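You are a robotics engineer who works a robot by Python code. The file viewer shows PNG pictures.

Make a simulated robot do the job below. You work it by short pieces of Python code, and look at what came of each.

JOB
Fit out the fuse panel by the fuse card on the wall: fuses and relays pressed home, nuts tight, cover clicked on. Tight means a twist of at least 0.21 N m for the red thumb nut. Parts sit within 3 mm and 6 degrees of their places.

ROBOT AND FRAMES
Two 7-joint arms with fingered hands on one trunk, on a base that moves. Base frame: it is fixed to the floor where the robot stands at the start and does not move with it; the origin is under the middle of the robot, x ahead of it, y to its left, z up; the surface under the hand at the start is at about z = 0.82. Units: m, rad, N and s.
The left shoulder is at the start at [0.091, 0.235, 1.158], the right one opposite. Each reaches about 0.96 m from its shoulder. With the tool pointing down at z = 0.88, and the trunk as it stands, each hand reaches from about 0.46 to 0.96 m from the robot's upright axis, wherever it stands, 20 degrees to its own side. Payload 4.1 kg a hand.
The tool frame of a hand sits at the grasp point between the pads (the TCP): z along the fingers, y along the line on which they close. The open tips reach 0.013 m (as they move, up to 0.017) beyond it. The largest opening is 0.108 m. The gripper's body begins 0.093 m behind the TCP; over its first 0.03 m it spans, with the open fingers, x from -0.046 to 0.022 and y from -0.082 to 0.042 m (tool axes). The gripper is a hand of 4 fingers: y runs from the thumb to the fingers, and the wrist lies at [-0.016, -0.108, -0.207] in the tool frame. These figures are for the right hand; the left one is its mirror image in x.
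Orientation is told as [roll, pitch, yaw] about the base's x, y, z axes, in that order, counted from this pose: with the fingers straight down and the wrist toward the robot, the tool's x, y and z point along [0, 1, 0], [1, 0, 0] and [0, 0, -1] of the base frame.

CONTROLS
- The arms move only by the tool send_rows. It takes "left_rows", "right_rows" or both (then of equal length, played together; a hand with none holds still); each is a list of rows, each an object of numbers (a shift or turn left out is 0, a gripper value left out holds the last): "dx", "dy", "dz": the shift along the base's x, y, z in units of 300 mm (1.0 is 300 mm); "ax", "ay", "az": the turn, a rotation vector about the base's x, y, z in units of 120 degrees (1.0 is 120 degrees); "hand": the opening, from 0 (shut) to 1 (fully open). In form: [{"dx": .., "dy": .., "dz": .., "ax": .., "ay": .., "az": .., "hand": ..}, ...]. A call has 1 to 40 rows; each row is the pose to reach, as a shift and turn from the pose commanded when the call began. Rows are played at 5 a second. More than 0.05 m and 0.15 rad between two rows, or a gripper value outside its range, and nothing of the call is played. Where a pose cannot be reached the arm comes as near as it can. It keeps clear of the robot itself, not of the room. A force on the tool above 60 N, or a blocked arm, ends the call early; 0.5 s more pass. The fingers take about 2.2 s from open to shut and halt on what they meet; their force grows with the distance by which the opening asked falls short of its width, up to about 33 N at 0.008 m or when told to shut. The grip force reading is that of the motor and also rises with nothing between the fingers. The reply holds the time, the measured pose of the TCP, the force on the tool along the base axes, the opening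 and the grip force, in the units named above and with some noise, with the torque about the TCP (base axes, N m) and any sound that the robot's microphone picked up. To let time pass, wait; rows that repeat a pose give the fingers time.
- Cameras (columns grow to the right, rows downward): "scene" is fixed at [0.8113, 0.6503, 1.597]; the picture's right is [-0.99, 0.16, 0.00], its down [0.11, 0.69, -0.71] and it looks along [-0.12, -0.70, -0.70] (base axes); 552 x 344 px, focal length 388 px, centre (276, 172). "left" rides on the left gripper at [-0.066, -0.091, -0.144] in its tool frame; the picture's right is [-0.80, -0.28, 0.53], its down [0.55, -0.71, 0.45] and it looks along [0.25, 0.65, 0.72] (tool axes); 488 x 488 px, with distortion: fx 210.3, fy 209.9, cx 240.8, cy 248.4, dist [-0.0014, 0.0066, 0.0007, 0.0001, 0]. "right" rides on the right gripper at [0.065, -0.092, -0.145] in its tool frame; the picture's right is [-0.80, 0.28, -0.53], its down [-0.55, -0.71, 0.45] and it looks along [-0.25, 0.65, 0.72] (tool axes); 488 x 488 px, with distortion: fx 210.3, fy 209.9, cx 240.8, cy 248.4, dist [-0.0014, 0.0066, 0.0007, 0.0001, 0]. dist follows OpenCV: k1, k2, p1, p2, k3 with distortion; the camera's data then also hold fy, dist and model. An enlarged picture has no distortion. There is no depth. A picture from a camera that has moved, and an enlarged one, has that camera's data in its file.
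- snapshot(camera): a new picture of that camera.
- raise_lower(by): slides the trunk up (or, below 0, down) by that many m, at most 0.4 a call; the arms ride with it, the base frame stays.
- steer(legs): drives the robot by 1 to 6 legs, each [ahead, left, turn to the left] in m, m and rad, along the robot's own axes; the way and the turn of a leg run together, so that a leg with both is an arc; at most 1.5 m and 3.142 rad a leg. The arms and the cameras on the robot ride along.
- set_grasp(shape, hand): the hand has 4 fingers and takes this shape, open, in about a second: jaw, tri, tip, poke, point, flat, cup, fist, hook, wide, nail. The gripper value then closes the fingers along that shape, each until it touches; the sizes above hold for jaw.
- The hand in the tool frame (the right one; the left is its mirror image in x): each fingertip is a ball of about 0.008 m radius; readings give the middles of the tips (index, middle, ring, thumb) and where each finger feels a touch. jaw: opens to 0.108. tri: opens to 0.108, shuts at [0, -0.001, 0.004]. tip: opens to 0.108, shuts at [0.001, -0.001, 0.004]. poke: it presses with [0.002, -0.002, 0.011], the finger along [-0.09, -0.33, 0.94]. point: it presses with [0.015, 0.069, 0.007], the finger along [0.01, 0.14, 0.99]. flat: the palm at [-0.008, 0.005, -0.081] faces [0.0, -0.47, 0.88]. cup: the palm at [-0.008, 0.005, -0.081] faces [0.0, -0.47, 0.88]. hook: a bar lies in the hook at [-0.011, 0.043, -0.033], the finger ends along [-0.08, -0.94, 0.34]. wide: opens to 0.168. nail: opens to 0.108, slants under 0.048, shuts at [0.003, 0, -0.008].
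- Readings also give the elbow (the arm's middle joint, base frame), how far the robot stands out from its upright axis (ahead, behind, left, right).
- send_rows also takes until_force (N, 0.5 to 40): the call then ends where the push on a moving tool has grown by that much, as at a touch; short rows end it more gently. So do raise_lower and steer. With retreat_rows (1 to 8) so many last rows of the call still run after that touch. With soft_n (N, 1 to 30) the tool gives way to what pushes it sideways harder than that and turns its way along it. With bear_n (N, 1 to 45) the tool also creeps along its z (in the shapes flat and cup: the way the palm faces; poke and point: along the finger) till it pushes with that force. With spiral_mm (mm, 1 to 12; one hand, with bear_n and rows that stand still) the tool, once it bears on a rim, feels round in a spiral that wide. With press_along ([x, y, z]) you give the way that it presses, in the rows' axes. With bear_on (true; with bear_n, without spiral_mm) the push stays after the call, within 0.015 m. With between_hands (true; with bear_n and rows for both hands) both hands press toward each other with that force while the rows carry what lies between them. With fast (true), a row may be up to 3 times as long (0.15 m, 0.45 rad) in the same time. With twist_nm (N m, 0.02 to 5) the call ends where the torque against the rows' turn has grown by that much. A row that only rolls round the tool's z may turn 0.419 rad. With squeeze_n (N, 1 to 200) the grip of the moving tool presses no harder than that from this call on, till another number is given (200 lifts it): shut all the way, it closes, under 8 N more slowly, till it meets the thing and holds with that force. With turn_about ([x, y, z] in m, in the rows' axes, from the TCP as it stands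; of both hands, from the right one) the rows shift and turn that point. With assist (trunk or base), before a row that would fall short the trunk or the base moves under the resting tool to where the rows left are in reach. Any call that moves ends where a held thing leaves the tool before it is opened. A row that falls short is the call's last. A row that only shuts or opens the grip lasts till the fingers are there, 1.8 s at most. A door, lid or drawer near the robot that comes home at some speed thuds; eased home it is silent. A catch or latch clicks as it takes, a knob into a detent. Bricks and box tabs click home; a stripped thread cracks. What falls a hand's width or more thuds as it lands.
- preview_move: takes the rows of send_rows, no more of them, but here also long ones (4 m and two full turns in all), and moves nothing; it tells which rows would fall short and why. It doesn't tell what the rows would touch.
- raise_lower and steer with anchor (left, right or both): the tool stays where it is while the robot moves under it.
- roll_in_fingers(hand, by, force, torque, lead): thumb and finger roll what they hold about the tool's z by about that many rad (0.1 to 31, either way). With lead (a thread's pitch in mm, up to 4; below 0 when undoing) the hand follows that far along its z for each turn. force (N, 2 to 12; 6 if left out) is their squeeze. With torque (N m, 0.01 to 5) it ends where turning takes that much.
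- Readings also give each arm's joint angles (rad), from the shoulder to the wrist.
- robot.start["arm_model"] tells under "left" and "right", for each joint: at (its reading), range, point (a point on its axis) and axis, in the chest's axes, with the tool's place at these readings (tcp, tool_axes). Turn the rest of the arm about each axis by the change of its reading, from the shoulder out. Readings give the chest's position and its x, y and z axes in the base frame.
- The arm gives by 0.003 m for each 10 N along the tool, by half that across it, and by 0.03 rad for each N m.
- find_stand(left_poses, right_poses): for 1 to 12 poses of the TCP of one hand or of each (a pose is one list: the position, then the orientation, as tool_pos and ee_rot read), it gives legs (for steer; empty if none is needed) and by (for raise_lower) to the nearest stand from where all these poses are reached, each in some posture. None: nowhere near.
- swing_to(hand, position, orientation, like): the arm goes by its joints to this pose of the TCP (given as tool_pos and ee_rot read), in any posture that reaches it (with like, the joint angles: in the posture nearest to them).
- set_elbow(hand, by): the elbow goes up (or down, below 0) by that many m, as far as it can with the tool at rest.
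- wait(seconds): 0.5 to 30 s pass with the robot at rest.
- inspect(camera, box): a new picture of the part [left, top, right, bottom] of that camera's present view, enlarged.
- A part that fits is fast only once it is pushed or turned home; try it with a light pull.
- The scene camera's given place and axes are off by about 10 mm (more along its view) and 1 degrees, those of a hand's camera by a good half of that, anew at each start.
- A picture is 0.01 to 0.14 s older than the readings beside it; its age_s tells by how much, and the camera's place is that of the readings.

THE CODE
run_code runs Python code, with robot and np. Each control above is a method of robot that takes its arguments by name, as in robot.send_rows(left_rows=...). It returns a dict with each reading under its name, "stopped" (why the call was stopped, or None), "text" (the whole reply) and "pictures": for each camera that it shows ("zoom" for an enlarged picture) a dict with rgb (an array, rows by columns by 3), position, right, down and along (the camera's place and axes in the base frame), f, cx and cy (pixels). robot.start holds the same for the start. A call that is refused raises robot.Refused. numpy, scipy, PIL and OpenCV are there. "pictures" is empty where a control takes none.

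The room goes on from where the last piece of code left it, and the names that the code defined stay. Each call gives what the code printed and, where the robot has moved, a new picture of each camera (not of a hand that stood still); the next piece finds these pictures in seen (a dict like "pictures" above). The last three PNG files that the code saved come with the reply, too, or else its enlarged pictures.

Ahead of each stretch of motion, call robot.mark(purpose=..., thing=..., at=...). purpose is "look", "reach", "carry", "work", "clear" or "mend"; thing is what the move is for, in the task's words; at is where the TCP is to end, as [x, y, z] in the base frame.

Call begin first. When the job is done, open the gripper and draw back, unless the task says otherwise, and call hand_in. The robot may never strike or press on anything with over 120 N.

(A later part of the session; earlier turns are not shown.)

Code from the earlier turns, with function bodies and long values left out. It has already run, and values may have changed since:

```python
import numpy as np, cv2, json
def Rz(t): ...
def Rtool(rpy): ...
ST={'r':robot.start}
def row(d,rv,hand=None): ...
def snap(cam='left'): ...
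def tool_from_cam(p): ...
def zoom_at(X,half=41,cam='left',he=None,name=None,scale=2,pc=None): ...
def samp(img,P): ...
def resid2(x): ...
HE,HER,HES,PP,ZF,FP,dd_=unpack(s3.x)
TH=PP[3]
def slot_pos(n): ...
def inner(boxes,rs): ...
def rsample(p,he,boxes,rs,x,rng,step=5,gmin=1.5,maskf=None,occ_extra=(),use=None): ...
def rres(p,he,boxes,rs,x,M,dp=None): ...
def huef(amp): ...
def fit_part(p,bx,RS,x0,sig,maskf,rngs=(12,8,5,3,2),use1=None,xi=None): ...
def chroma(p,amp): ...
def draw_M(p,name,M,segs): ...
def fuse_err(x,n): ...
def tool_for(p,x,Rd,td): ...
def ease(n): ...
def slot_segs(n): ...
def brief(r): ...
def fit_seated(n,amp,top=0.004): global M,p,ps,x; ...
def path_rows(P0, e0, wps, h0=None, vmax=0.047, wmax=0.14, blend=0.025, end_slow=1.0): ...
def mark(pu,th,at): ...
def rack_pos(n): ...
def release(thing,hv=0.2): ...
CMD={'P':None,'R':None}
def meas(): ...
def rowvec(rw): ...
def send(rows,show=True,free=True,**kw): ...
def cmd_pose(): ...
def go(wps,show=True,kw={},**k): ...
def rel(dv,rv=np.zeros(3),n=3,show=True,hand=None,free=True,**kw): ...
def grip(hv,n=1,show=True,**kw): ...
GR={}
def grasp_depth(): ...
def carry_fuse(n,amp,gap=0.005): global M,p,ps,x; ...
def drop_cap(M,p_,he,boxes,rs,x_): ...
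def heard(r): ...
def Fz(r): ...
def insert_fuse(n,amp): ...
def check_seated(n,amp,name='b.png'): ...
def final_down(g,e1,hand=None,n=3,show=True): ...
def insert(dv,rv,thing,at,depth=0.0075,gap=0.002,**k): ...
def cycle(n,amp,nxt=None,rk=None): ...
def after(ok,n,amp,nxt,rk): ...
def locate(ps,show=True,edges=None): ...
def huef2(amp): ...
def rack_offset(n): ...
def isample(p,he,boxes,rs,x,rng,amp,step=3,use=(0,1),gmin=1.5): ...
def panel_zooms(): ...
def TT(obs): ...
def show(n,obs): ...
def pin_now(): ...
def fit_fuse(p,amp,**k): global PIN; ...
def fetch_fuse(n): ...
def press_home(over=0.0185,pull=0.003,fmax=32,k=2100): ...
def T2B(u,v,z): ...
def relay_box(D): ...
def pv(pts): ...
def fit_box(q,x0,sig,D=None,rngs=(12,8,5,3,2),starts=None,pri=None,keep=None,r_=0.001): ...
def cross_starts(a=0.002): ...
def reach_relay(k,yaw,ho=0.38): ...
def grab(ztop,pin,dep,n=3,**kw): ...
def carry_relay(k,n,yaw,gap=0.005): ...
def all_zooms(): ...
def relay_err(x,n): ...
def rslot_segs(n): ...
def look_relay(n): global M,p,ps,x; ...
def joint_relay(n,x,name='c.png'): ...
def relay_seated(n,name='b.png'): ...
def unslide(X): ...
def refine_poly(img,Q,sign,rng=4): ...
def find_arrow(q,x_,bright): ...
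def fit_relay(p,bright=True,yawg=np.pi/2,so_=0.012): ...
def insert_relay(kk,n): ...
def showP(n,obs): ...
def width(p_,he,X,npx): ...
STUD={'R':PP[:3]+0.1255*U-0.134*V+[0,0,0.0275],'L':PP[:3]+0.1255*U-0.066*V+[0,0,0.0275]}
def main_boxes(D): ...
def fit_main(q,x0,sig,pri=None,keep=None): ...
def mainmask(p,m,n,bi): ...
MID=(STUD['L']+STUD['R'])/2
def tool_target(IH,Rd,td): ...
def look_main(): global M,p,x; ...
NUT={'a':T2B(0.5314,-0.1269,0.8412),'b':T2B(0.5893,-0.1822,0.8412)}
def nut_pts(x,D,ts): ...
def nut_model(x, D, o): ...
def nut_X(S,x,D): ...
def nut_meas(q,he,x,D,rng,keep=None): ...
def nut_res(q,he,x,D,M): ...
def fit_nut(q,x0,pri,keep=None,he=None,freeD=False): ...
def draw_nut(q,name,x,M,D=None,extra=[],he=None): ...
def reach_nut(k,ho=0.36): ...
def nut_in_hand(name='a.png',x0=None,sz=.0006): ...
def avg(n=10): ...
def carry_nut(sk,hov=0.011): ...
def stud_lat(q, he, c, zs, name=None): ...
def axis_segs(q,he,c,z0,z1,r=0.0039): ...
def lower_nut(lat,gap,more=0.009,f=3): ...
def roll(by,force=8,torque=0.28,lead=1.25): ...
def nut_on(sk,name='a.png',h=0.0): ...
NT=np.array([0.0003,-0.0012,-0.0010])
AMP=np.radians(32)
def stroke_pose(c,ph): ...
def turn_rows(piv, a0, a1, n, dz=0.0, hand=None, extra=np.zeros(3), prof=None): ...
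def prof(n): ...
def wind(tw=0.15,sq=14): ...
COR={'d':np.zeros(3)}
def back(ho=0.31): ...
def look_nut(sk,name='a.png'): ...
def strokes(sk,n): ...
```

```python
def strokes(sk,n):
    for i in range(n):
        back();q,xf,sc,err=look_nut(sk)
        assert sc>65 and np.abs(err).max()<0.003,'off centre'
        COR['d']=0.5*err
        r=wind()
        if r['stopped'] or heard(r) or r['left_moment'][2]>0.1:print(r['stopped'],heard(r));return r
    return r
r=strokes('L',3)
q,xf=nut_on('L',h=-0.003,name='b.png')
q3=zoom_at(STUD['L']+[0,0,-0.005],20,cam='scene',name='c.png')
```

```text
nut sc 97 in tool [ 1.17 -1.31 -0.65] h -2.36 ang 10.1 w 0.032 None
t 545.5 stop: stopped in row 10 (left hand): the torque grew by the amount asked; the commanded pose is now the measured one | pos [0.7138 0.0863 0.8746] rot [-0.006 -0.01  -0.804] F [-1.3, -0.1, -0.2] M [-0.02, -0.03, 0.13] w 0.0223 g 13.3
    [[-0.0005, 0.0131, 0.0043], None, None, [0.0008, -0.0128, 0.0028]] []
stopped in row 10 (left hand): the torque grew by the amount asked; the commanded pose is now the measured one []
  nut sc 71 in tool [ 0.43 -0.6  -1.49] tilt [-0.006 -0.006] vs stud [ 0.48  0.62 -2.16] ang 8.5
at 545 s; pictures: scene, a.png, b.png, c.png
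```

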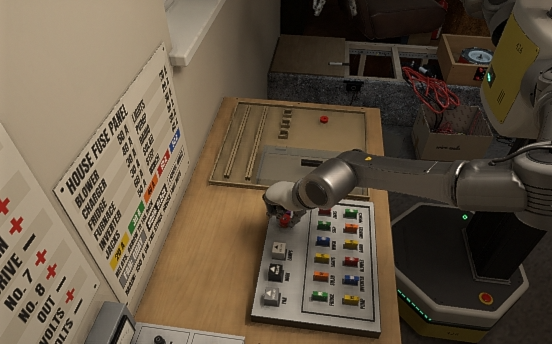

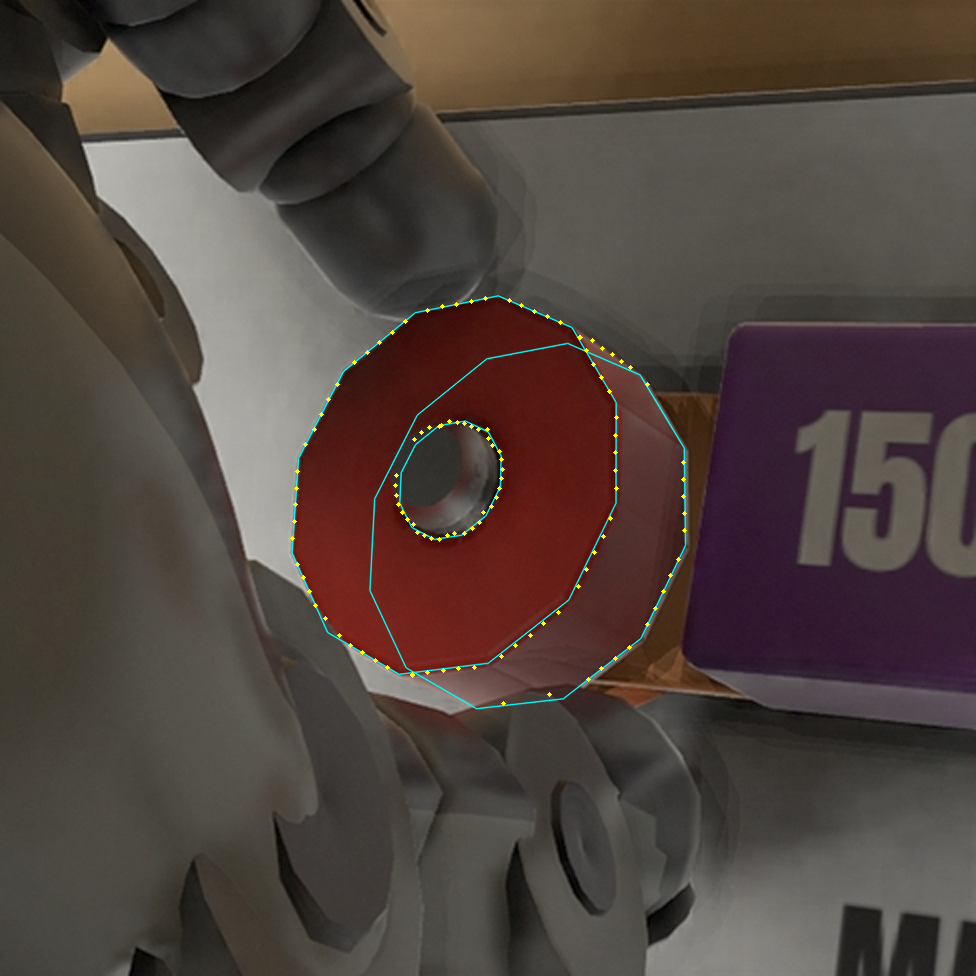

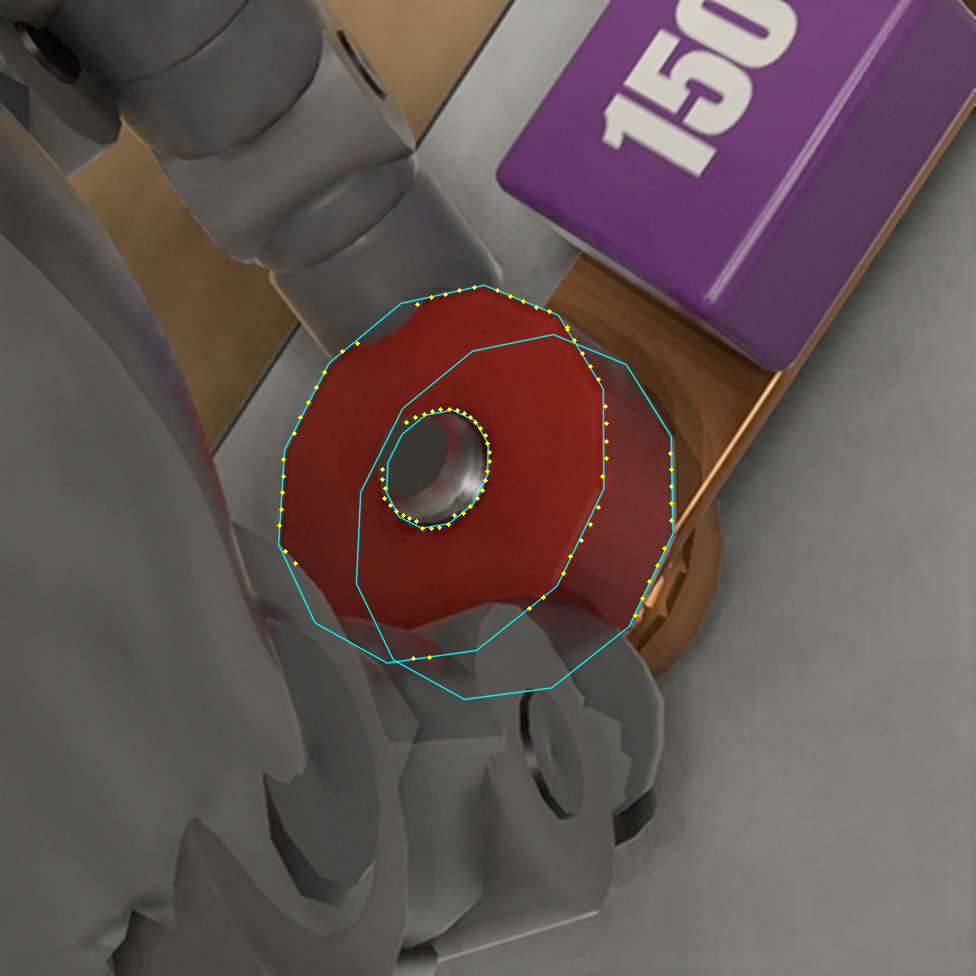

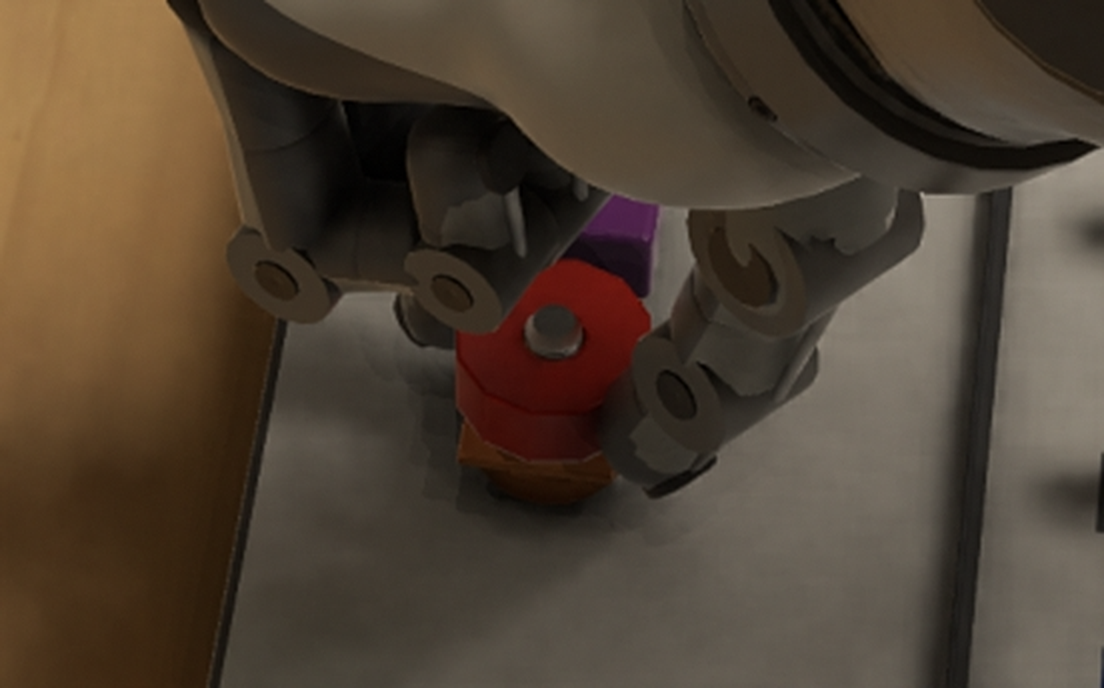

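```python
def tighten(sk,tw=0.30,sq=26):
    back();q,xf,sc,err=look_nut(sk);a0=xf[5];m0=ST['r']['left_moment'][2]
    ph=cmd_pose()[1][2]-TH;piv=CMD['R']@(NT*[1,1,0])
    grip(0.0,squeeze_n=sq)
    r=send(turn_rows(piv,ph,-AMP,18,dz=-0.0002,hand=0.0,prof=prof(18)),free=False,twist_nm=tw)
    print('   turned deg %.1f'%np.degrees(ph+TH-r['left_ee_rot'][2]),'m0',m0,r.get('left_touch'),heard(r),r['left_fingertips']);return r
r=tighten('L')
q,xf=nut_on('L',h=-0.003,name='b.png')
q3=zoom_at(STUD['L']+[0,0,-0.005],20,cam='scene',name='c.png')
```

```text
nut sc 98 in tool [-0.08 -1.11 -1.87] h -2.30 ang 8.2 w 0.0341 None
t 549.9 stop: None | pos [0.714  0.0862 0.8748] rot [-0.008 -0.007  0.273] F [-0.5, 0.6, 0.6] M [0.0, 0.01, -0.15] w 0.0218 g 26.0
t 554.6 stop: stopped in row 10 (left hand): the torque grew by the amount asked; the commanded pose is now the measured one | pos [0.7131 0.0864 0.8743] rot [ 0.001 -0.007 -0.275] F [-0.6, -0.3, 0.4] M [-0.02, -0.01, 0.2] w 0.0196 g 25.8
   turned deg 32.1 m0 -0.02 [[0.0004, 0.0127, 0.0042], None, None, [0.0005, -0.0133, 0.0018]] [] [[-0.0004, 0.0168, 0.0041], [0.0088, -0.0029, -0.0645], [0.0271, -0.0042, -0.0714], [-0.0005, -0.0183, 0.0021]]
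  nut sc 71 in tool [-0.65 -0.5  -2.23] tilt [ 0.011 -0.006] vs stud [-0.67  1.42 -2.34] ang 26.8
at 555 s; pictures: scene, left, a.png, b.png, c.png
```

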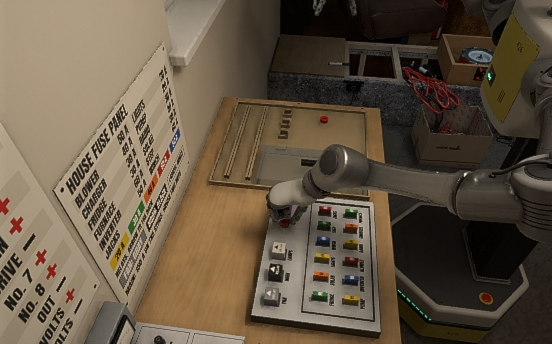

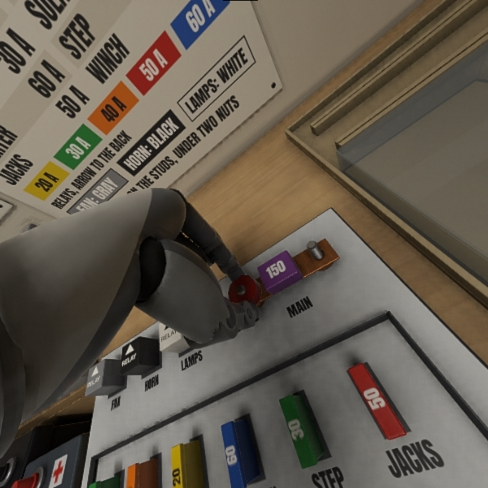

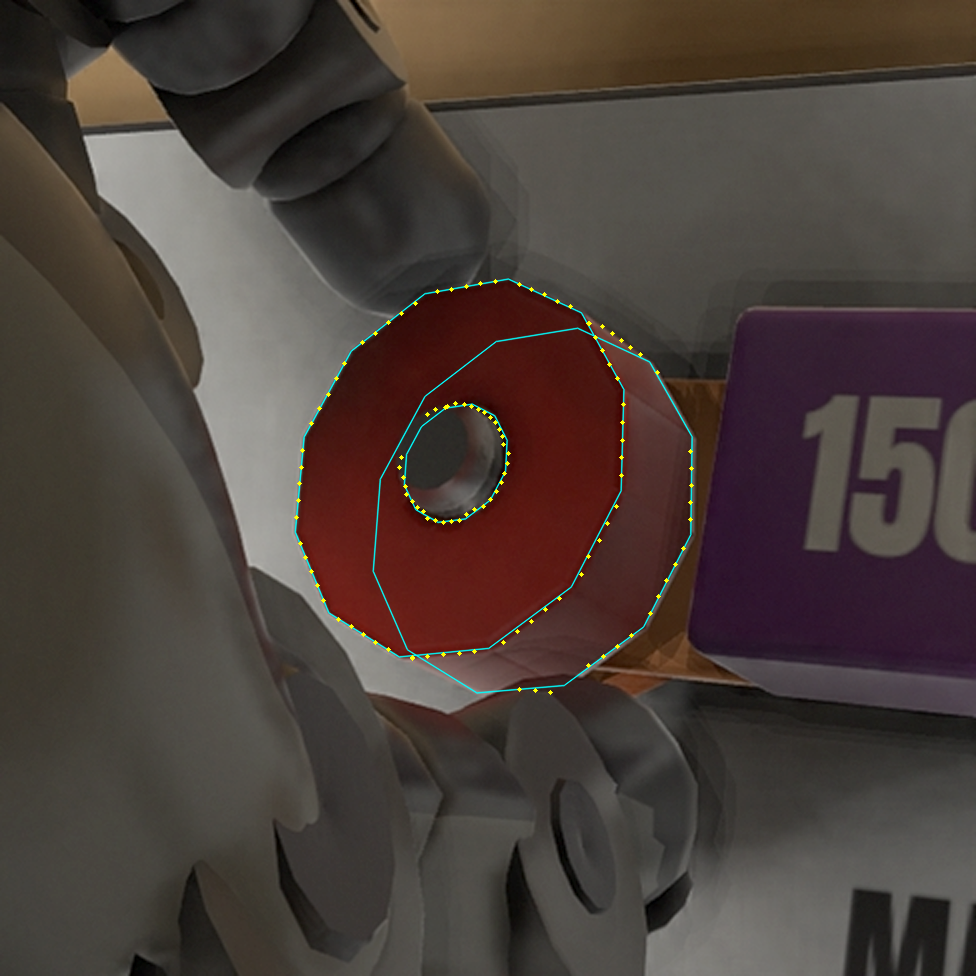

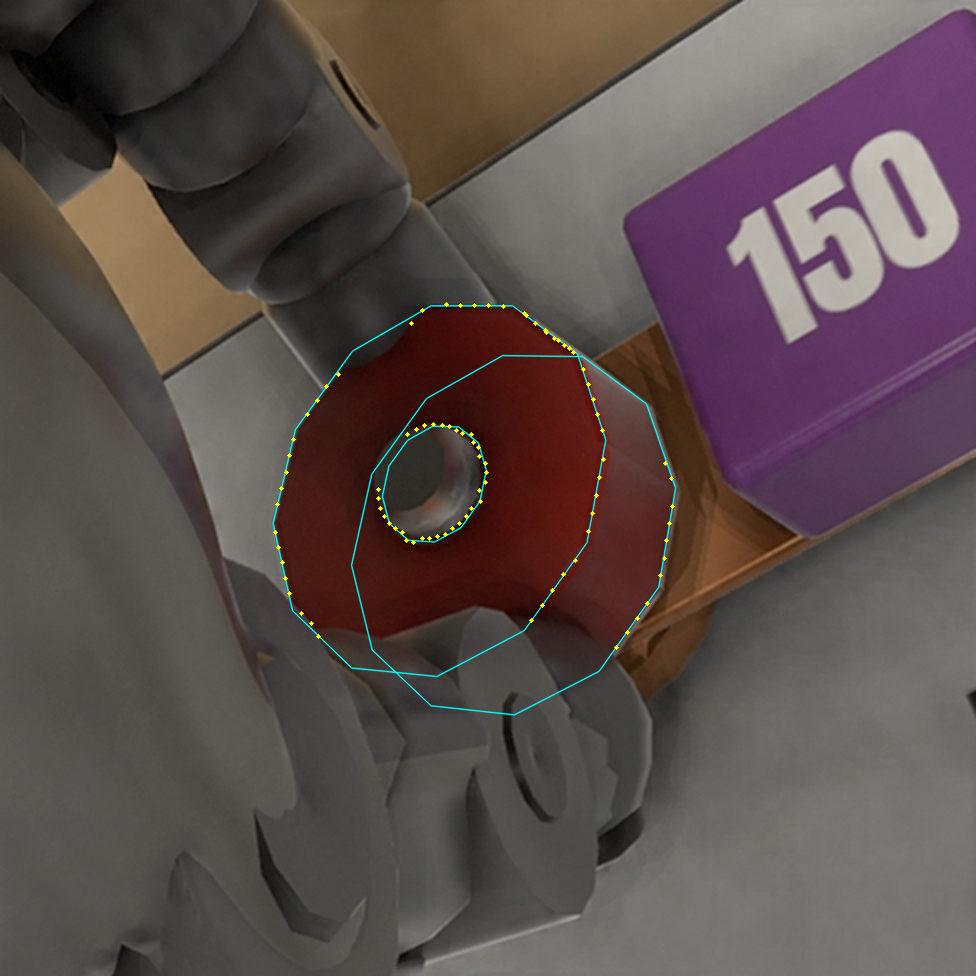

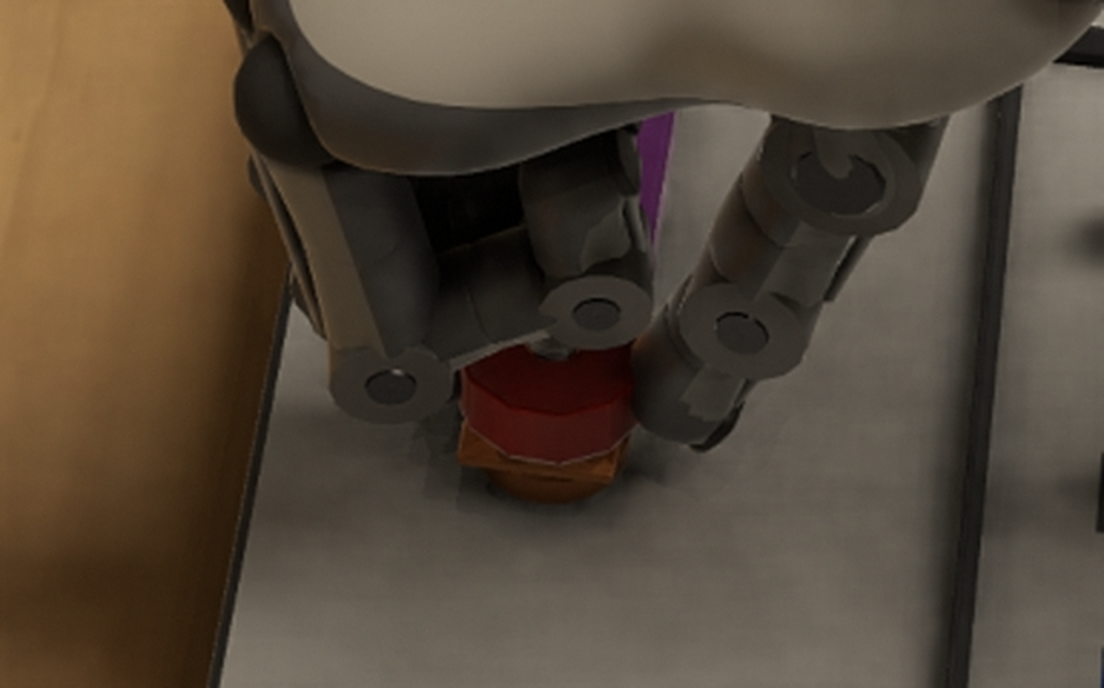

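```python
def more(tw,n=12):
    ph=cmd_pose()[1][2]-TH;piv=CMD['R']@(NT*[1,1,0])
    r=send(turn_rows(piv,ph,-AMP,n,dz=-0.0001,hand=0.0,prof=prof(n)),free=False,twist_nm=tw)
    print('   turned deg %.1f'%np.degrees(ph+TH-r['left_ee_rot'][2]),r.get('left_touch'),heard(r),r['left_fingertips']);return r
r=more(0.13)
q,xf=nut_on('L',h=-0.003,name='b.png')
```

```text
t 556.3 stop: stopped in row 5 (left hand): the torque grew by the amount asked; the commanded pose is now the measured one | pos [0.7133 0.0866 0.8743] rot [ 0.001 -0.008 -0.413] F [-0.9, -0.5, -0.6] M [-0.02, -0.02, 0.3] w 0.0196 g 26.0
   turned deg 7.9 [[-0.001, 0.013, 0.0042], None, None, [0.0006, -0.0133, 0.0019]] [] [[-0.0004, 0.0168, 0.0041], [0.0088, -0.0029, -0.0645], [0.0271, -0.0042, -0.0714], [-0.0005, -0.0183, 0.0021]]
  nut sc 70 in tool [-0.93 -0.38 -2.22] tilt [ 0.002 -0.006] vs stud [-0.57  0.5  -1.74] ang 19.3
at 556 s; pictures: scene, left, b.png
```

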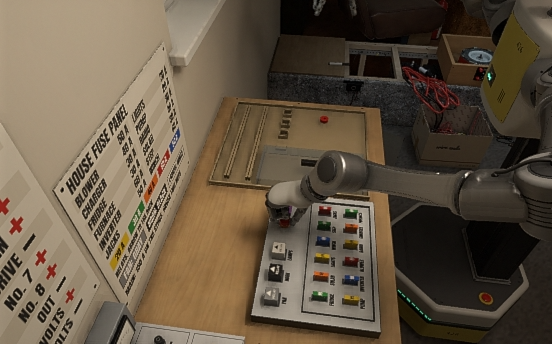

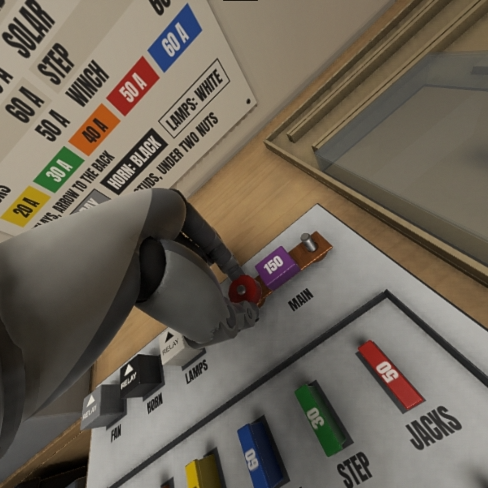

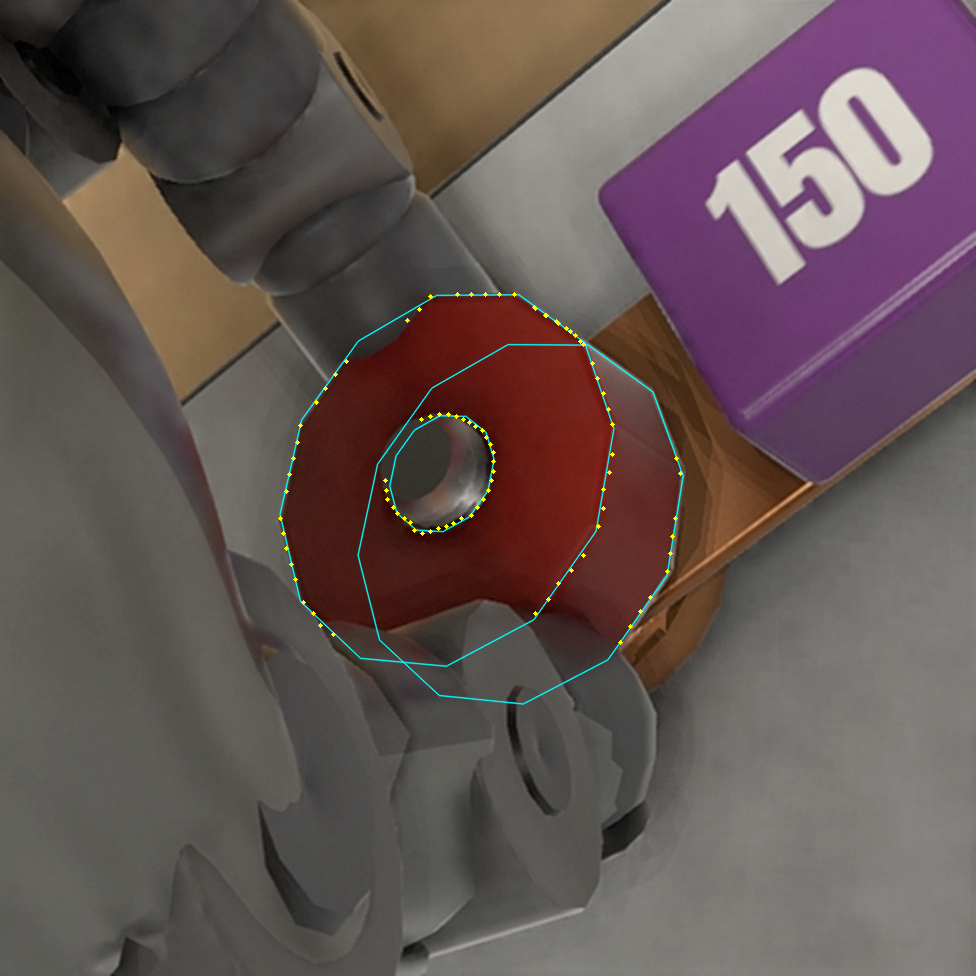

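```python
release('red thumb nut',0.34)
def reach_nut2(k,ho=0.36):
    e1=np.array([0,-0.015,TH]);tgt=np.array([0.0003,-0.0015,-0.0012]);g=NUT[k]-Rtool(e1)@tgt
    P,e=cmd_pose();mark('reach','red thumb nut',g)
    top=np.array([P[0],P[1],0.925])
    go([(top,e,ho),(np.array([g[0],g[1],0.915]),e1,ho),(g+[0,0,0.022],e1,ho)],blend=0.024)
    pc=snap();Pt,Rt=tool_from_cam(pc);q=zoom_at(NUT[k]+[0,0,-0.006],41,pc=pc);x0=np.r_[NUT[k],0,0,0]
    sc,xf,Mf,D=fit_nut(q,x0,lambda y:(y[:5]-x0[:5])/np.array([.003,.003,.001,.005,.005]))
    Pq,Rq=tool_from_cam(q);nt=(xf[:3]-Pq)@Rq
    print('  seen offset',(xf[:3]-x0[:3])@Rz(TH)*1000,'flat angle',np.degrees((xf[5]-TH+np.pi/12)%(np.pi/6)),sc,'in tool',nt*1000);draw_nut(q,'a.png',xf,Mf,D)
    GR.update(dv=Rq@(nt-tgt),g=g);print('dv',GR['dv']@Rz(TH)*1000)
reach_nut2('b')
zoom_at(MID,24,cam='scene',name='c.png');
```

```text
t 561.5 stop: None | pos [ 0.5194 -0.3364  0.8609] rot [ 0.003 -0.015 -0.286] F [-0.3, -1.0, 0.1] M [0.01, 0.01, 0.0] w 0.0395 g 0.0
  rows 16 err mm [-0.51 -1.33 -1.3 ] rot [ 0.0035 -0.0013 -0.0133]
  seen offset [-0.5346 -0.3554 -0.0744] flat angle 28.215277444840858 117.55013433842907 in tool [ 0.8351 -1.3731 19.4035]
dv [  0.4547   0.6193 -20.5965]
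at 562 s; pictures: scene, left, a.png, c.png
```

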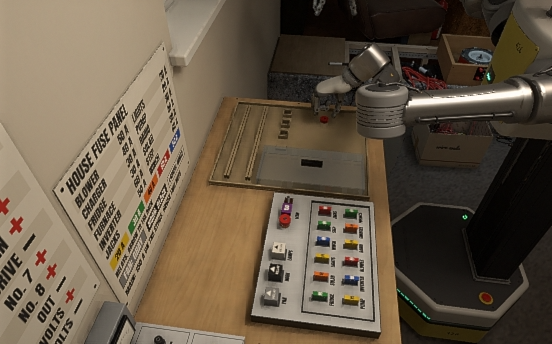

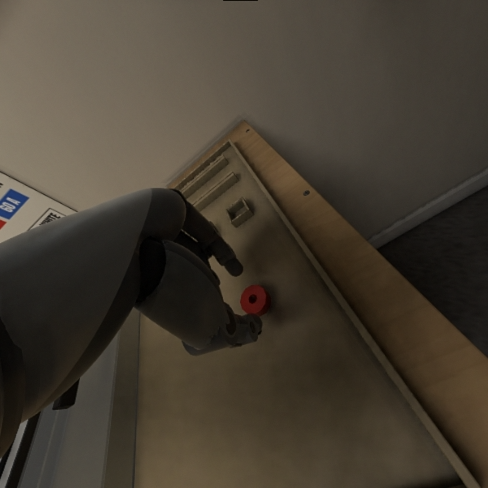

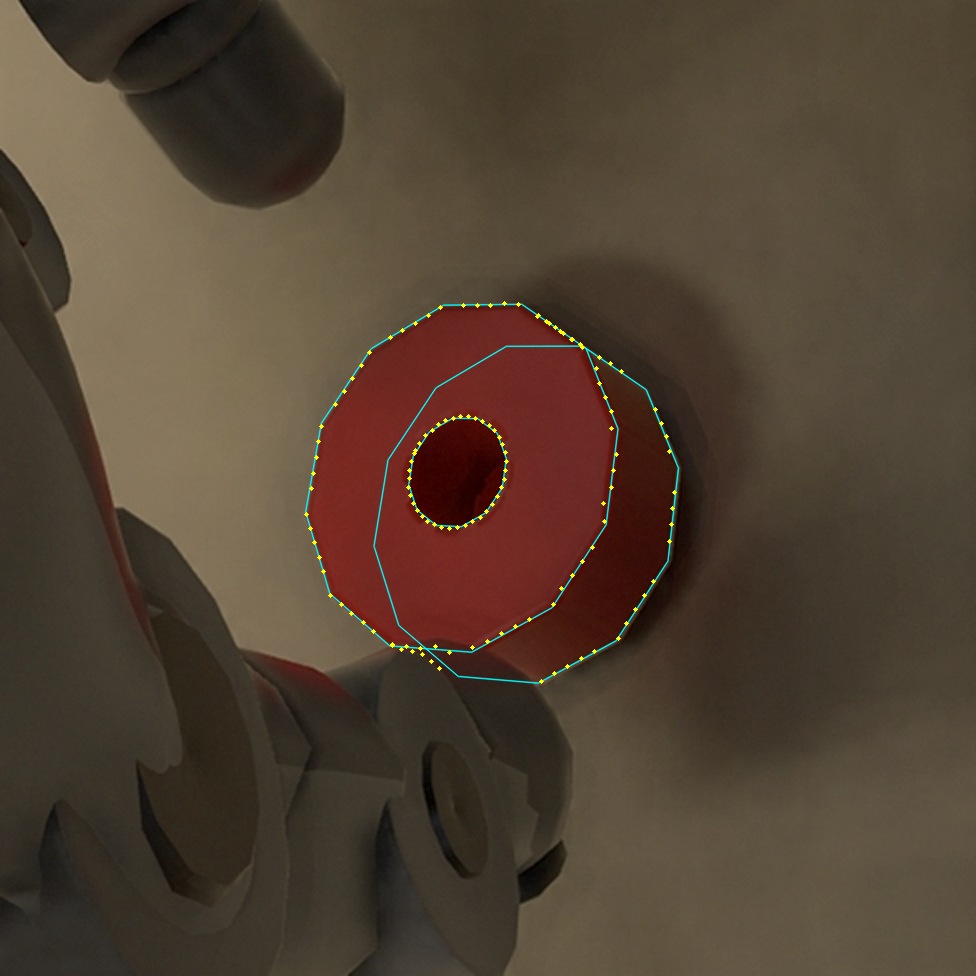

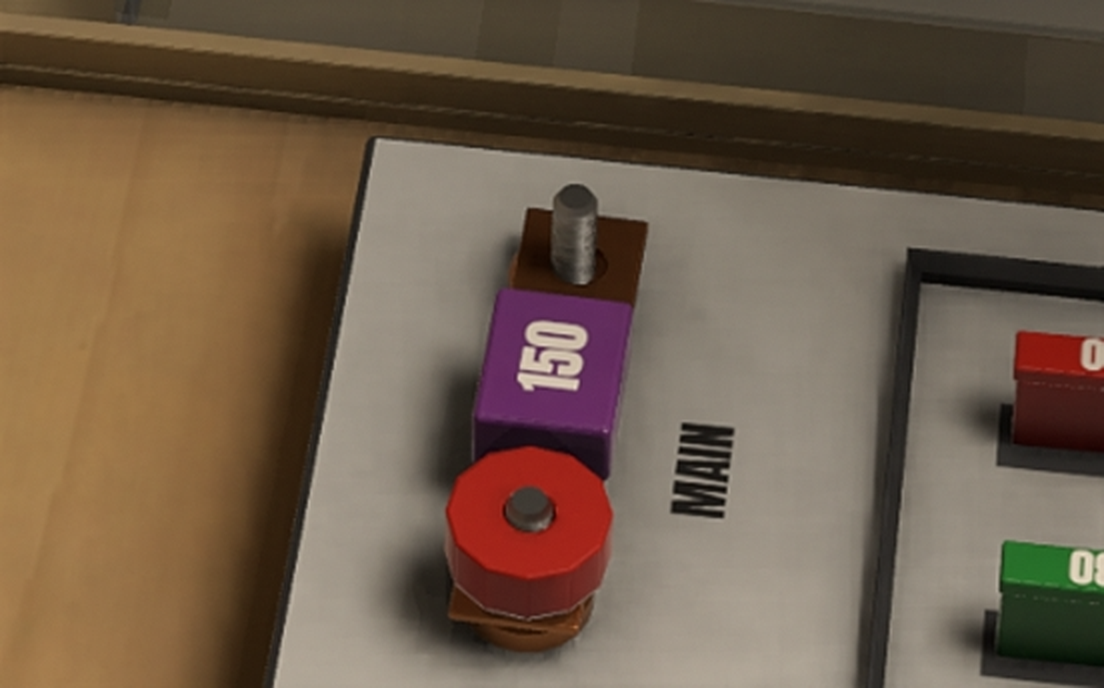

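```python
rel(GR['dv'],n=4,show=False)
r=grip(0.0,squeeze_n=14);print(r['left_fingertips'],r.get('left_touch'));GR['d']=0.0052
q,xf=nut_in_hand()
```

```text
t 565.0 stop: None | pos [ 0.5212 -0.3328  0.8403] rot [ 0.002 -0.013 -0.286] F [0.0, -0.5, -0.3] M [-0.01, -0.01, -0.01] w 0.0214 g 7.0
[[-0.0008, 0.0179, 0.006], [0.0089, -0.0038, -0.0576], [0.0266, -0.0072, -0.0645], [0.0008, -0.0199, 0.0034]] [[-0.0018, 0.0131, 0.0032], None, None, [-0.0009, -0.0142, 0.0034]]
  nut sc 100 top-centre in tool [-1.46 -1.44 -0.51] tilt(u,v) [0.022 0.014 1.   ] vs pinch [-0.54 -1.46 -0.  ]
at 565 s; pictures: scene, left, a.png
```

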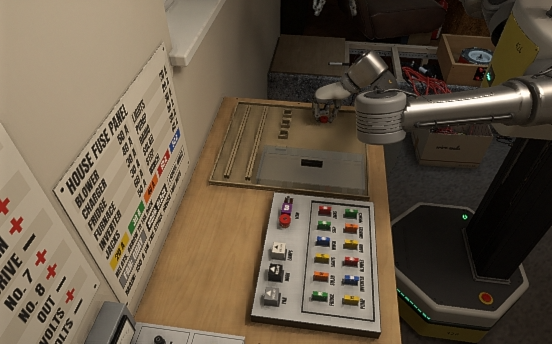

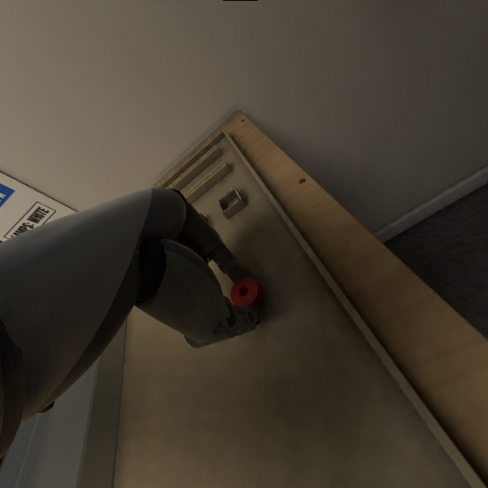

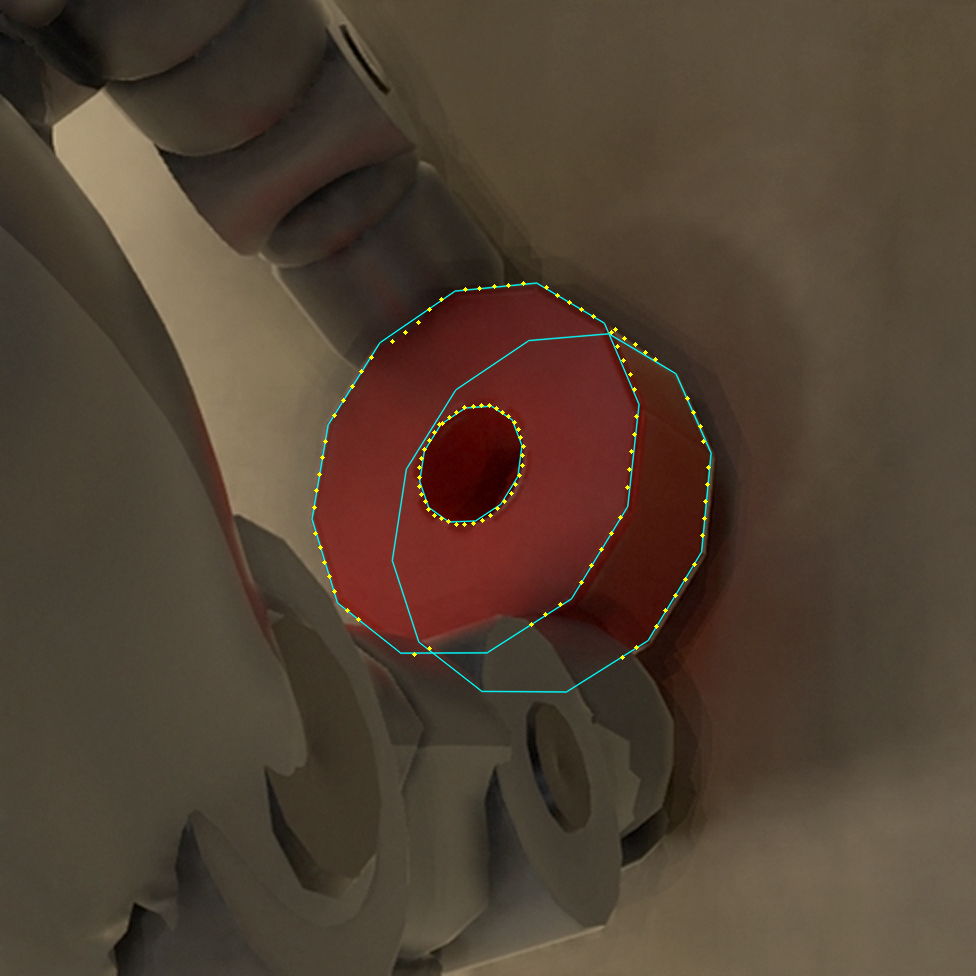

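```python
Pt,Rt=tool_from_cam(q);NH=dict(t=(xf[:3]-Pt)@Rt)
carry_nut('R')
def stud_check(sk):
    q,xf=nut_in_hand();zt=STUD[sk][2]
    print('nut vs stud (nominal)',(xf[:3]-STUD[sk])@Rz(TH)*1000)
    A=[];b=[]
    for zs in([zt-0.008,zt-0.009,zt-0.010],[zt-0.011,zt-0.012,zt-0.013]):
        n1,o1,w1=stud_lat(q,HE,xf[:3],zs);print(n1@Rz(TH),o1*1000,w1*1000)
        if abs(w1-0.008)<0.0005:A.append(n1[:2]);b.append(o1)
    draw_nut(q,'a.png',xf,[],extra=axis_segs(q,HE,xf[:3],zt-0.0178,zt))
    q3=zoom_at(STUD[sk]+[0,0,0.008],20,cam='scene');x0=xf.copy()
    sc,xs,Ms,_=fit_nut(q3,x0,lambda y:np.r_[(y[:5]-x0[:5])/np.array([.003,.003,.0003,.003,.003])],he=HES)
    print('scene nut',sc,(xs[:3]-STUD[sk])@Rz(TH)*1000)
    for zs in([zt-0.004,zt-0.005,zt-0.006],[zt-0.008,zt-0.009,zt-0.010]):
        n2,o2,w2=stud_lat(q3,HES,xs[:3],zs);print(n2@Rz(TH),o2*1000,w2*1000)
        if abs(w2-0.008)<0.0005:A.append(n2[:2]);b.append(o2)
    draw_nut(q3,'c.png',xs,Ms,extra=axis_segs(q3,HES,xs[:3],zt-0.0178,zt),he=HES)
    A+=[[0.3,0],[0,0.3]];b+=list(0.3*(STUD[sk]-xf[:3])[:2])
    lat=np.r_[np.linalg.lstsq(np.array(A),np.array(b),rcond=None)[0],0];print('lat',lat@Rz(TH)*1000)
    return q,xf,lat
q,xf,lat=stud_check('R')
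```

```text
t 569.2 stop: None | pos [0.6966 0.0214 0.9063] rot [ 0.    -0.018 -0.272] F [-0.2, 0.1, 0.0] M [0.0, -0.01, 0.0] w 0.0224 g 6.2
  rows 15 err mm [-0.42  0.82  0.55] rot [-0.0012 -0.0017  0.0005]
[[-0.0004, 0.0178, 0.0041], [0.0093, -0.0018, -0.064], [0.027, -0.0053, -0.0713], [0.0008, -0.0199, 0.0034]] [[-0.0021, 0.0125, 0.0041], None, None, [-0.0017, -0.0138, 0.0032]]
  nut sc 103 top-centre in tool [-2.43 -1.3  -0.42] tilt(u,v) [ 0.015 -0.011  1.   ] vs pinch [-0.32 -2.62 -1.03]
nut vs stud (nominal) [-0.4814  0.7644 25.8646]
[-0.5615  0.8275  0.    ] 1.5190405109295808 8.106773760428919
[-0.5615  0.8275  0.    ] 1.5106108513188767 8.160838413761192
scene nut 83.79523949727823 [ 1.412  -0.6529 25.889 ]
[0.996  0.0892 0.    ] -1.2031889217639573 7.791600698948451
[0.996  0.0892 0.    ] -1.4914010011389858 8.371803834475298
lat [-1.3878  0.7827  0.    ]
at 569 s; pictures: scene, left, a.png, c.png
```

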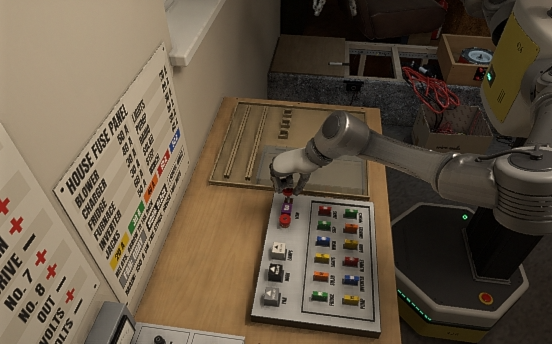

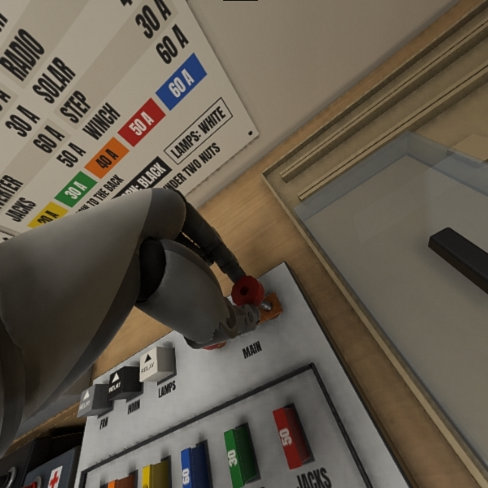

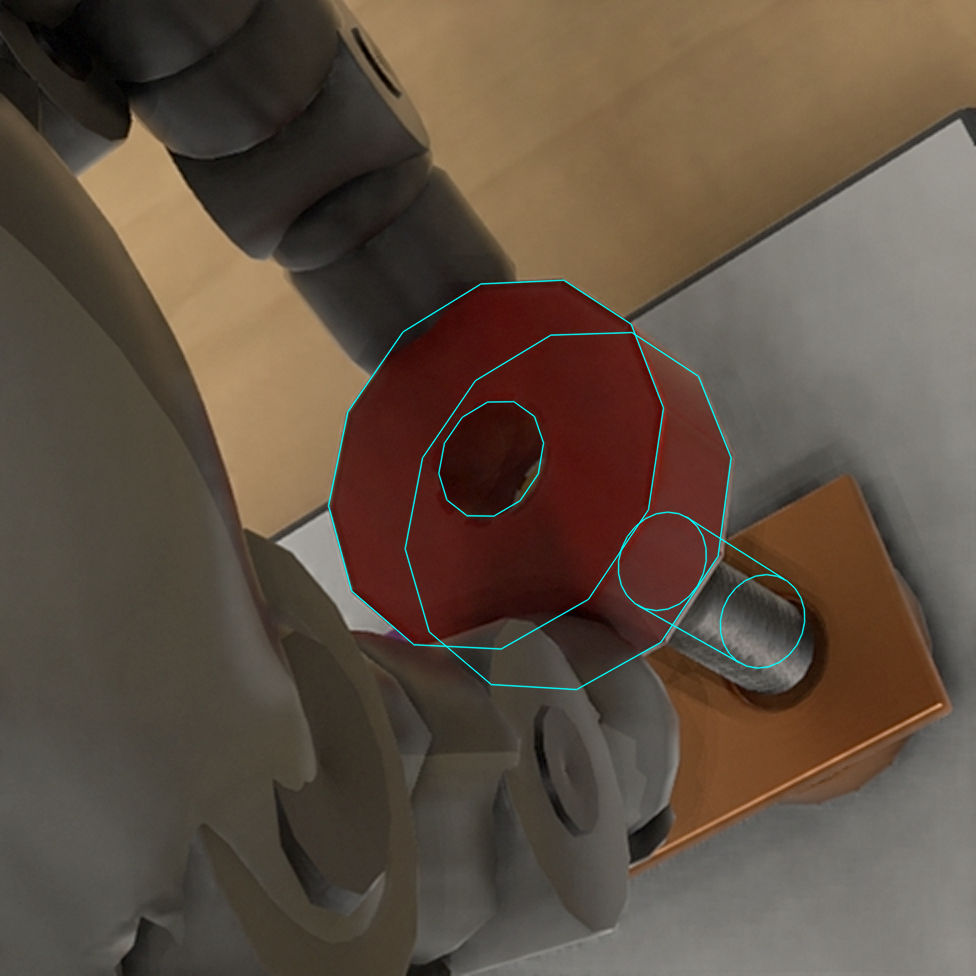

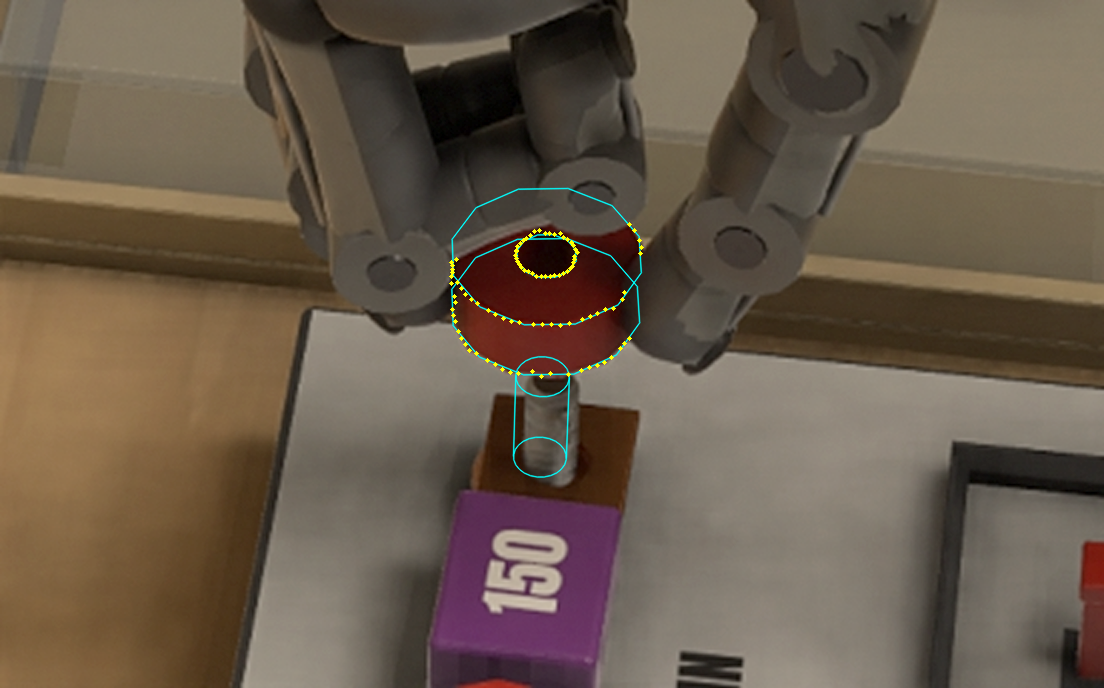

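```python
zs=[0.003,0.0065,0.009,0.0105,0.012,0.0135,0.015,0.017,0.019,0.0205,0.022,0.023,0.024,0.025,0.026]
rows=[row(lat*min(1,(i+1)/2)+[0,0,-z],np.zeros(3)) for i,z in enumerate(zs)]
z0=meas()[0][2];r=send(rows,free=False,until_force=3);print('  went down %.1f'%((z0-meas()[0][2])*1000),heard(r),r['left_fingertips'],r.get('left_touch'))
q,xf=nut_in_hand()
print('nut vs stud (nominal)',(xf[:3]-STUD['R'])@Rz(TH)*1000)
q3=zoom_at(STUD['R']+[0,0,0.0],20,cam='scene',name='c.png')
```

```text
t 573.0 stop: stopped in row 15 (left hand): the force on the tool changed by as much as was asked; the commanded pose now lies on the row's line, as far along as the tool got | pos [0.6973 0.0223 0.8809] rot [ 0.    -0.018 -0.272] F [1.3, 1.2, 1.6] M [-0.02, -0.01, 0.0] w 0.0235 g 11.1
  went down 24.9 [] [[0.0006, 0.0168, 0.0043], [0.0093, -0.0018, -0.064], [0.027, -0.0053, -0.0713], [0.0011, -0.0189, 0.0029]] [[-0.0023, 0.0136, 0.004], None, None, [-0.0025, -0.0136, 0.0031]]
  nut sc 95 top-centre in tool [-2.77 -1.17 -1.11] tilt(u,v) [0.005 0.002 1.   ] vs pinch [-0.2  -3.62 -0.49]
nut vs stud (nominal) [-0.8556  0.7415  2.2278]
at 573 s; pictures: scene, left, a.png, c.png
```

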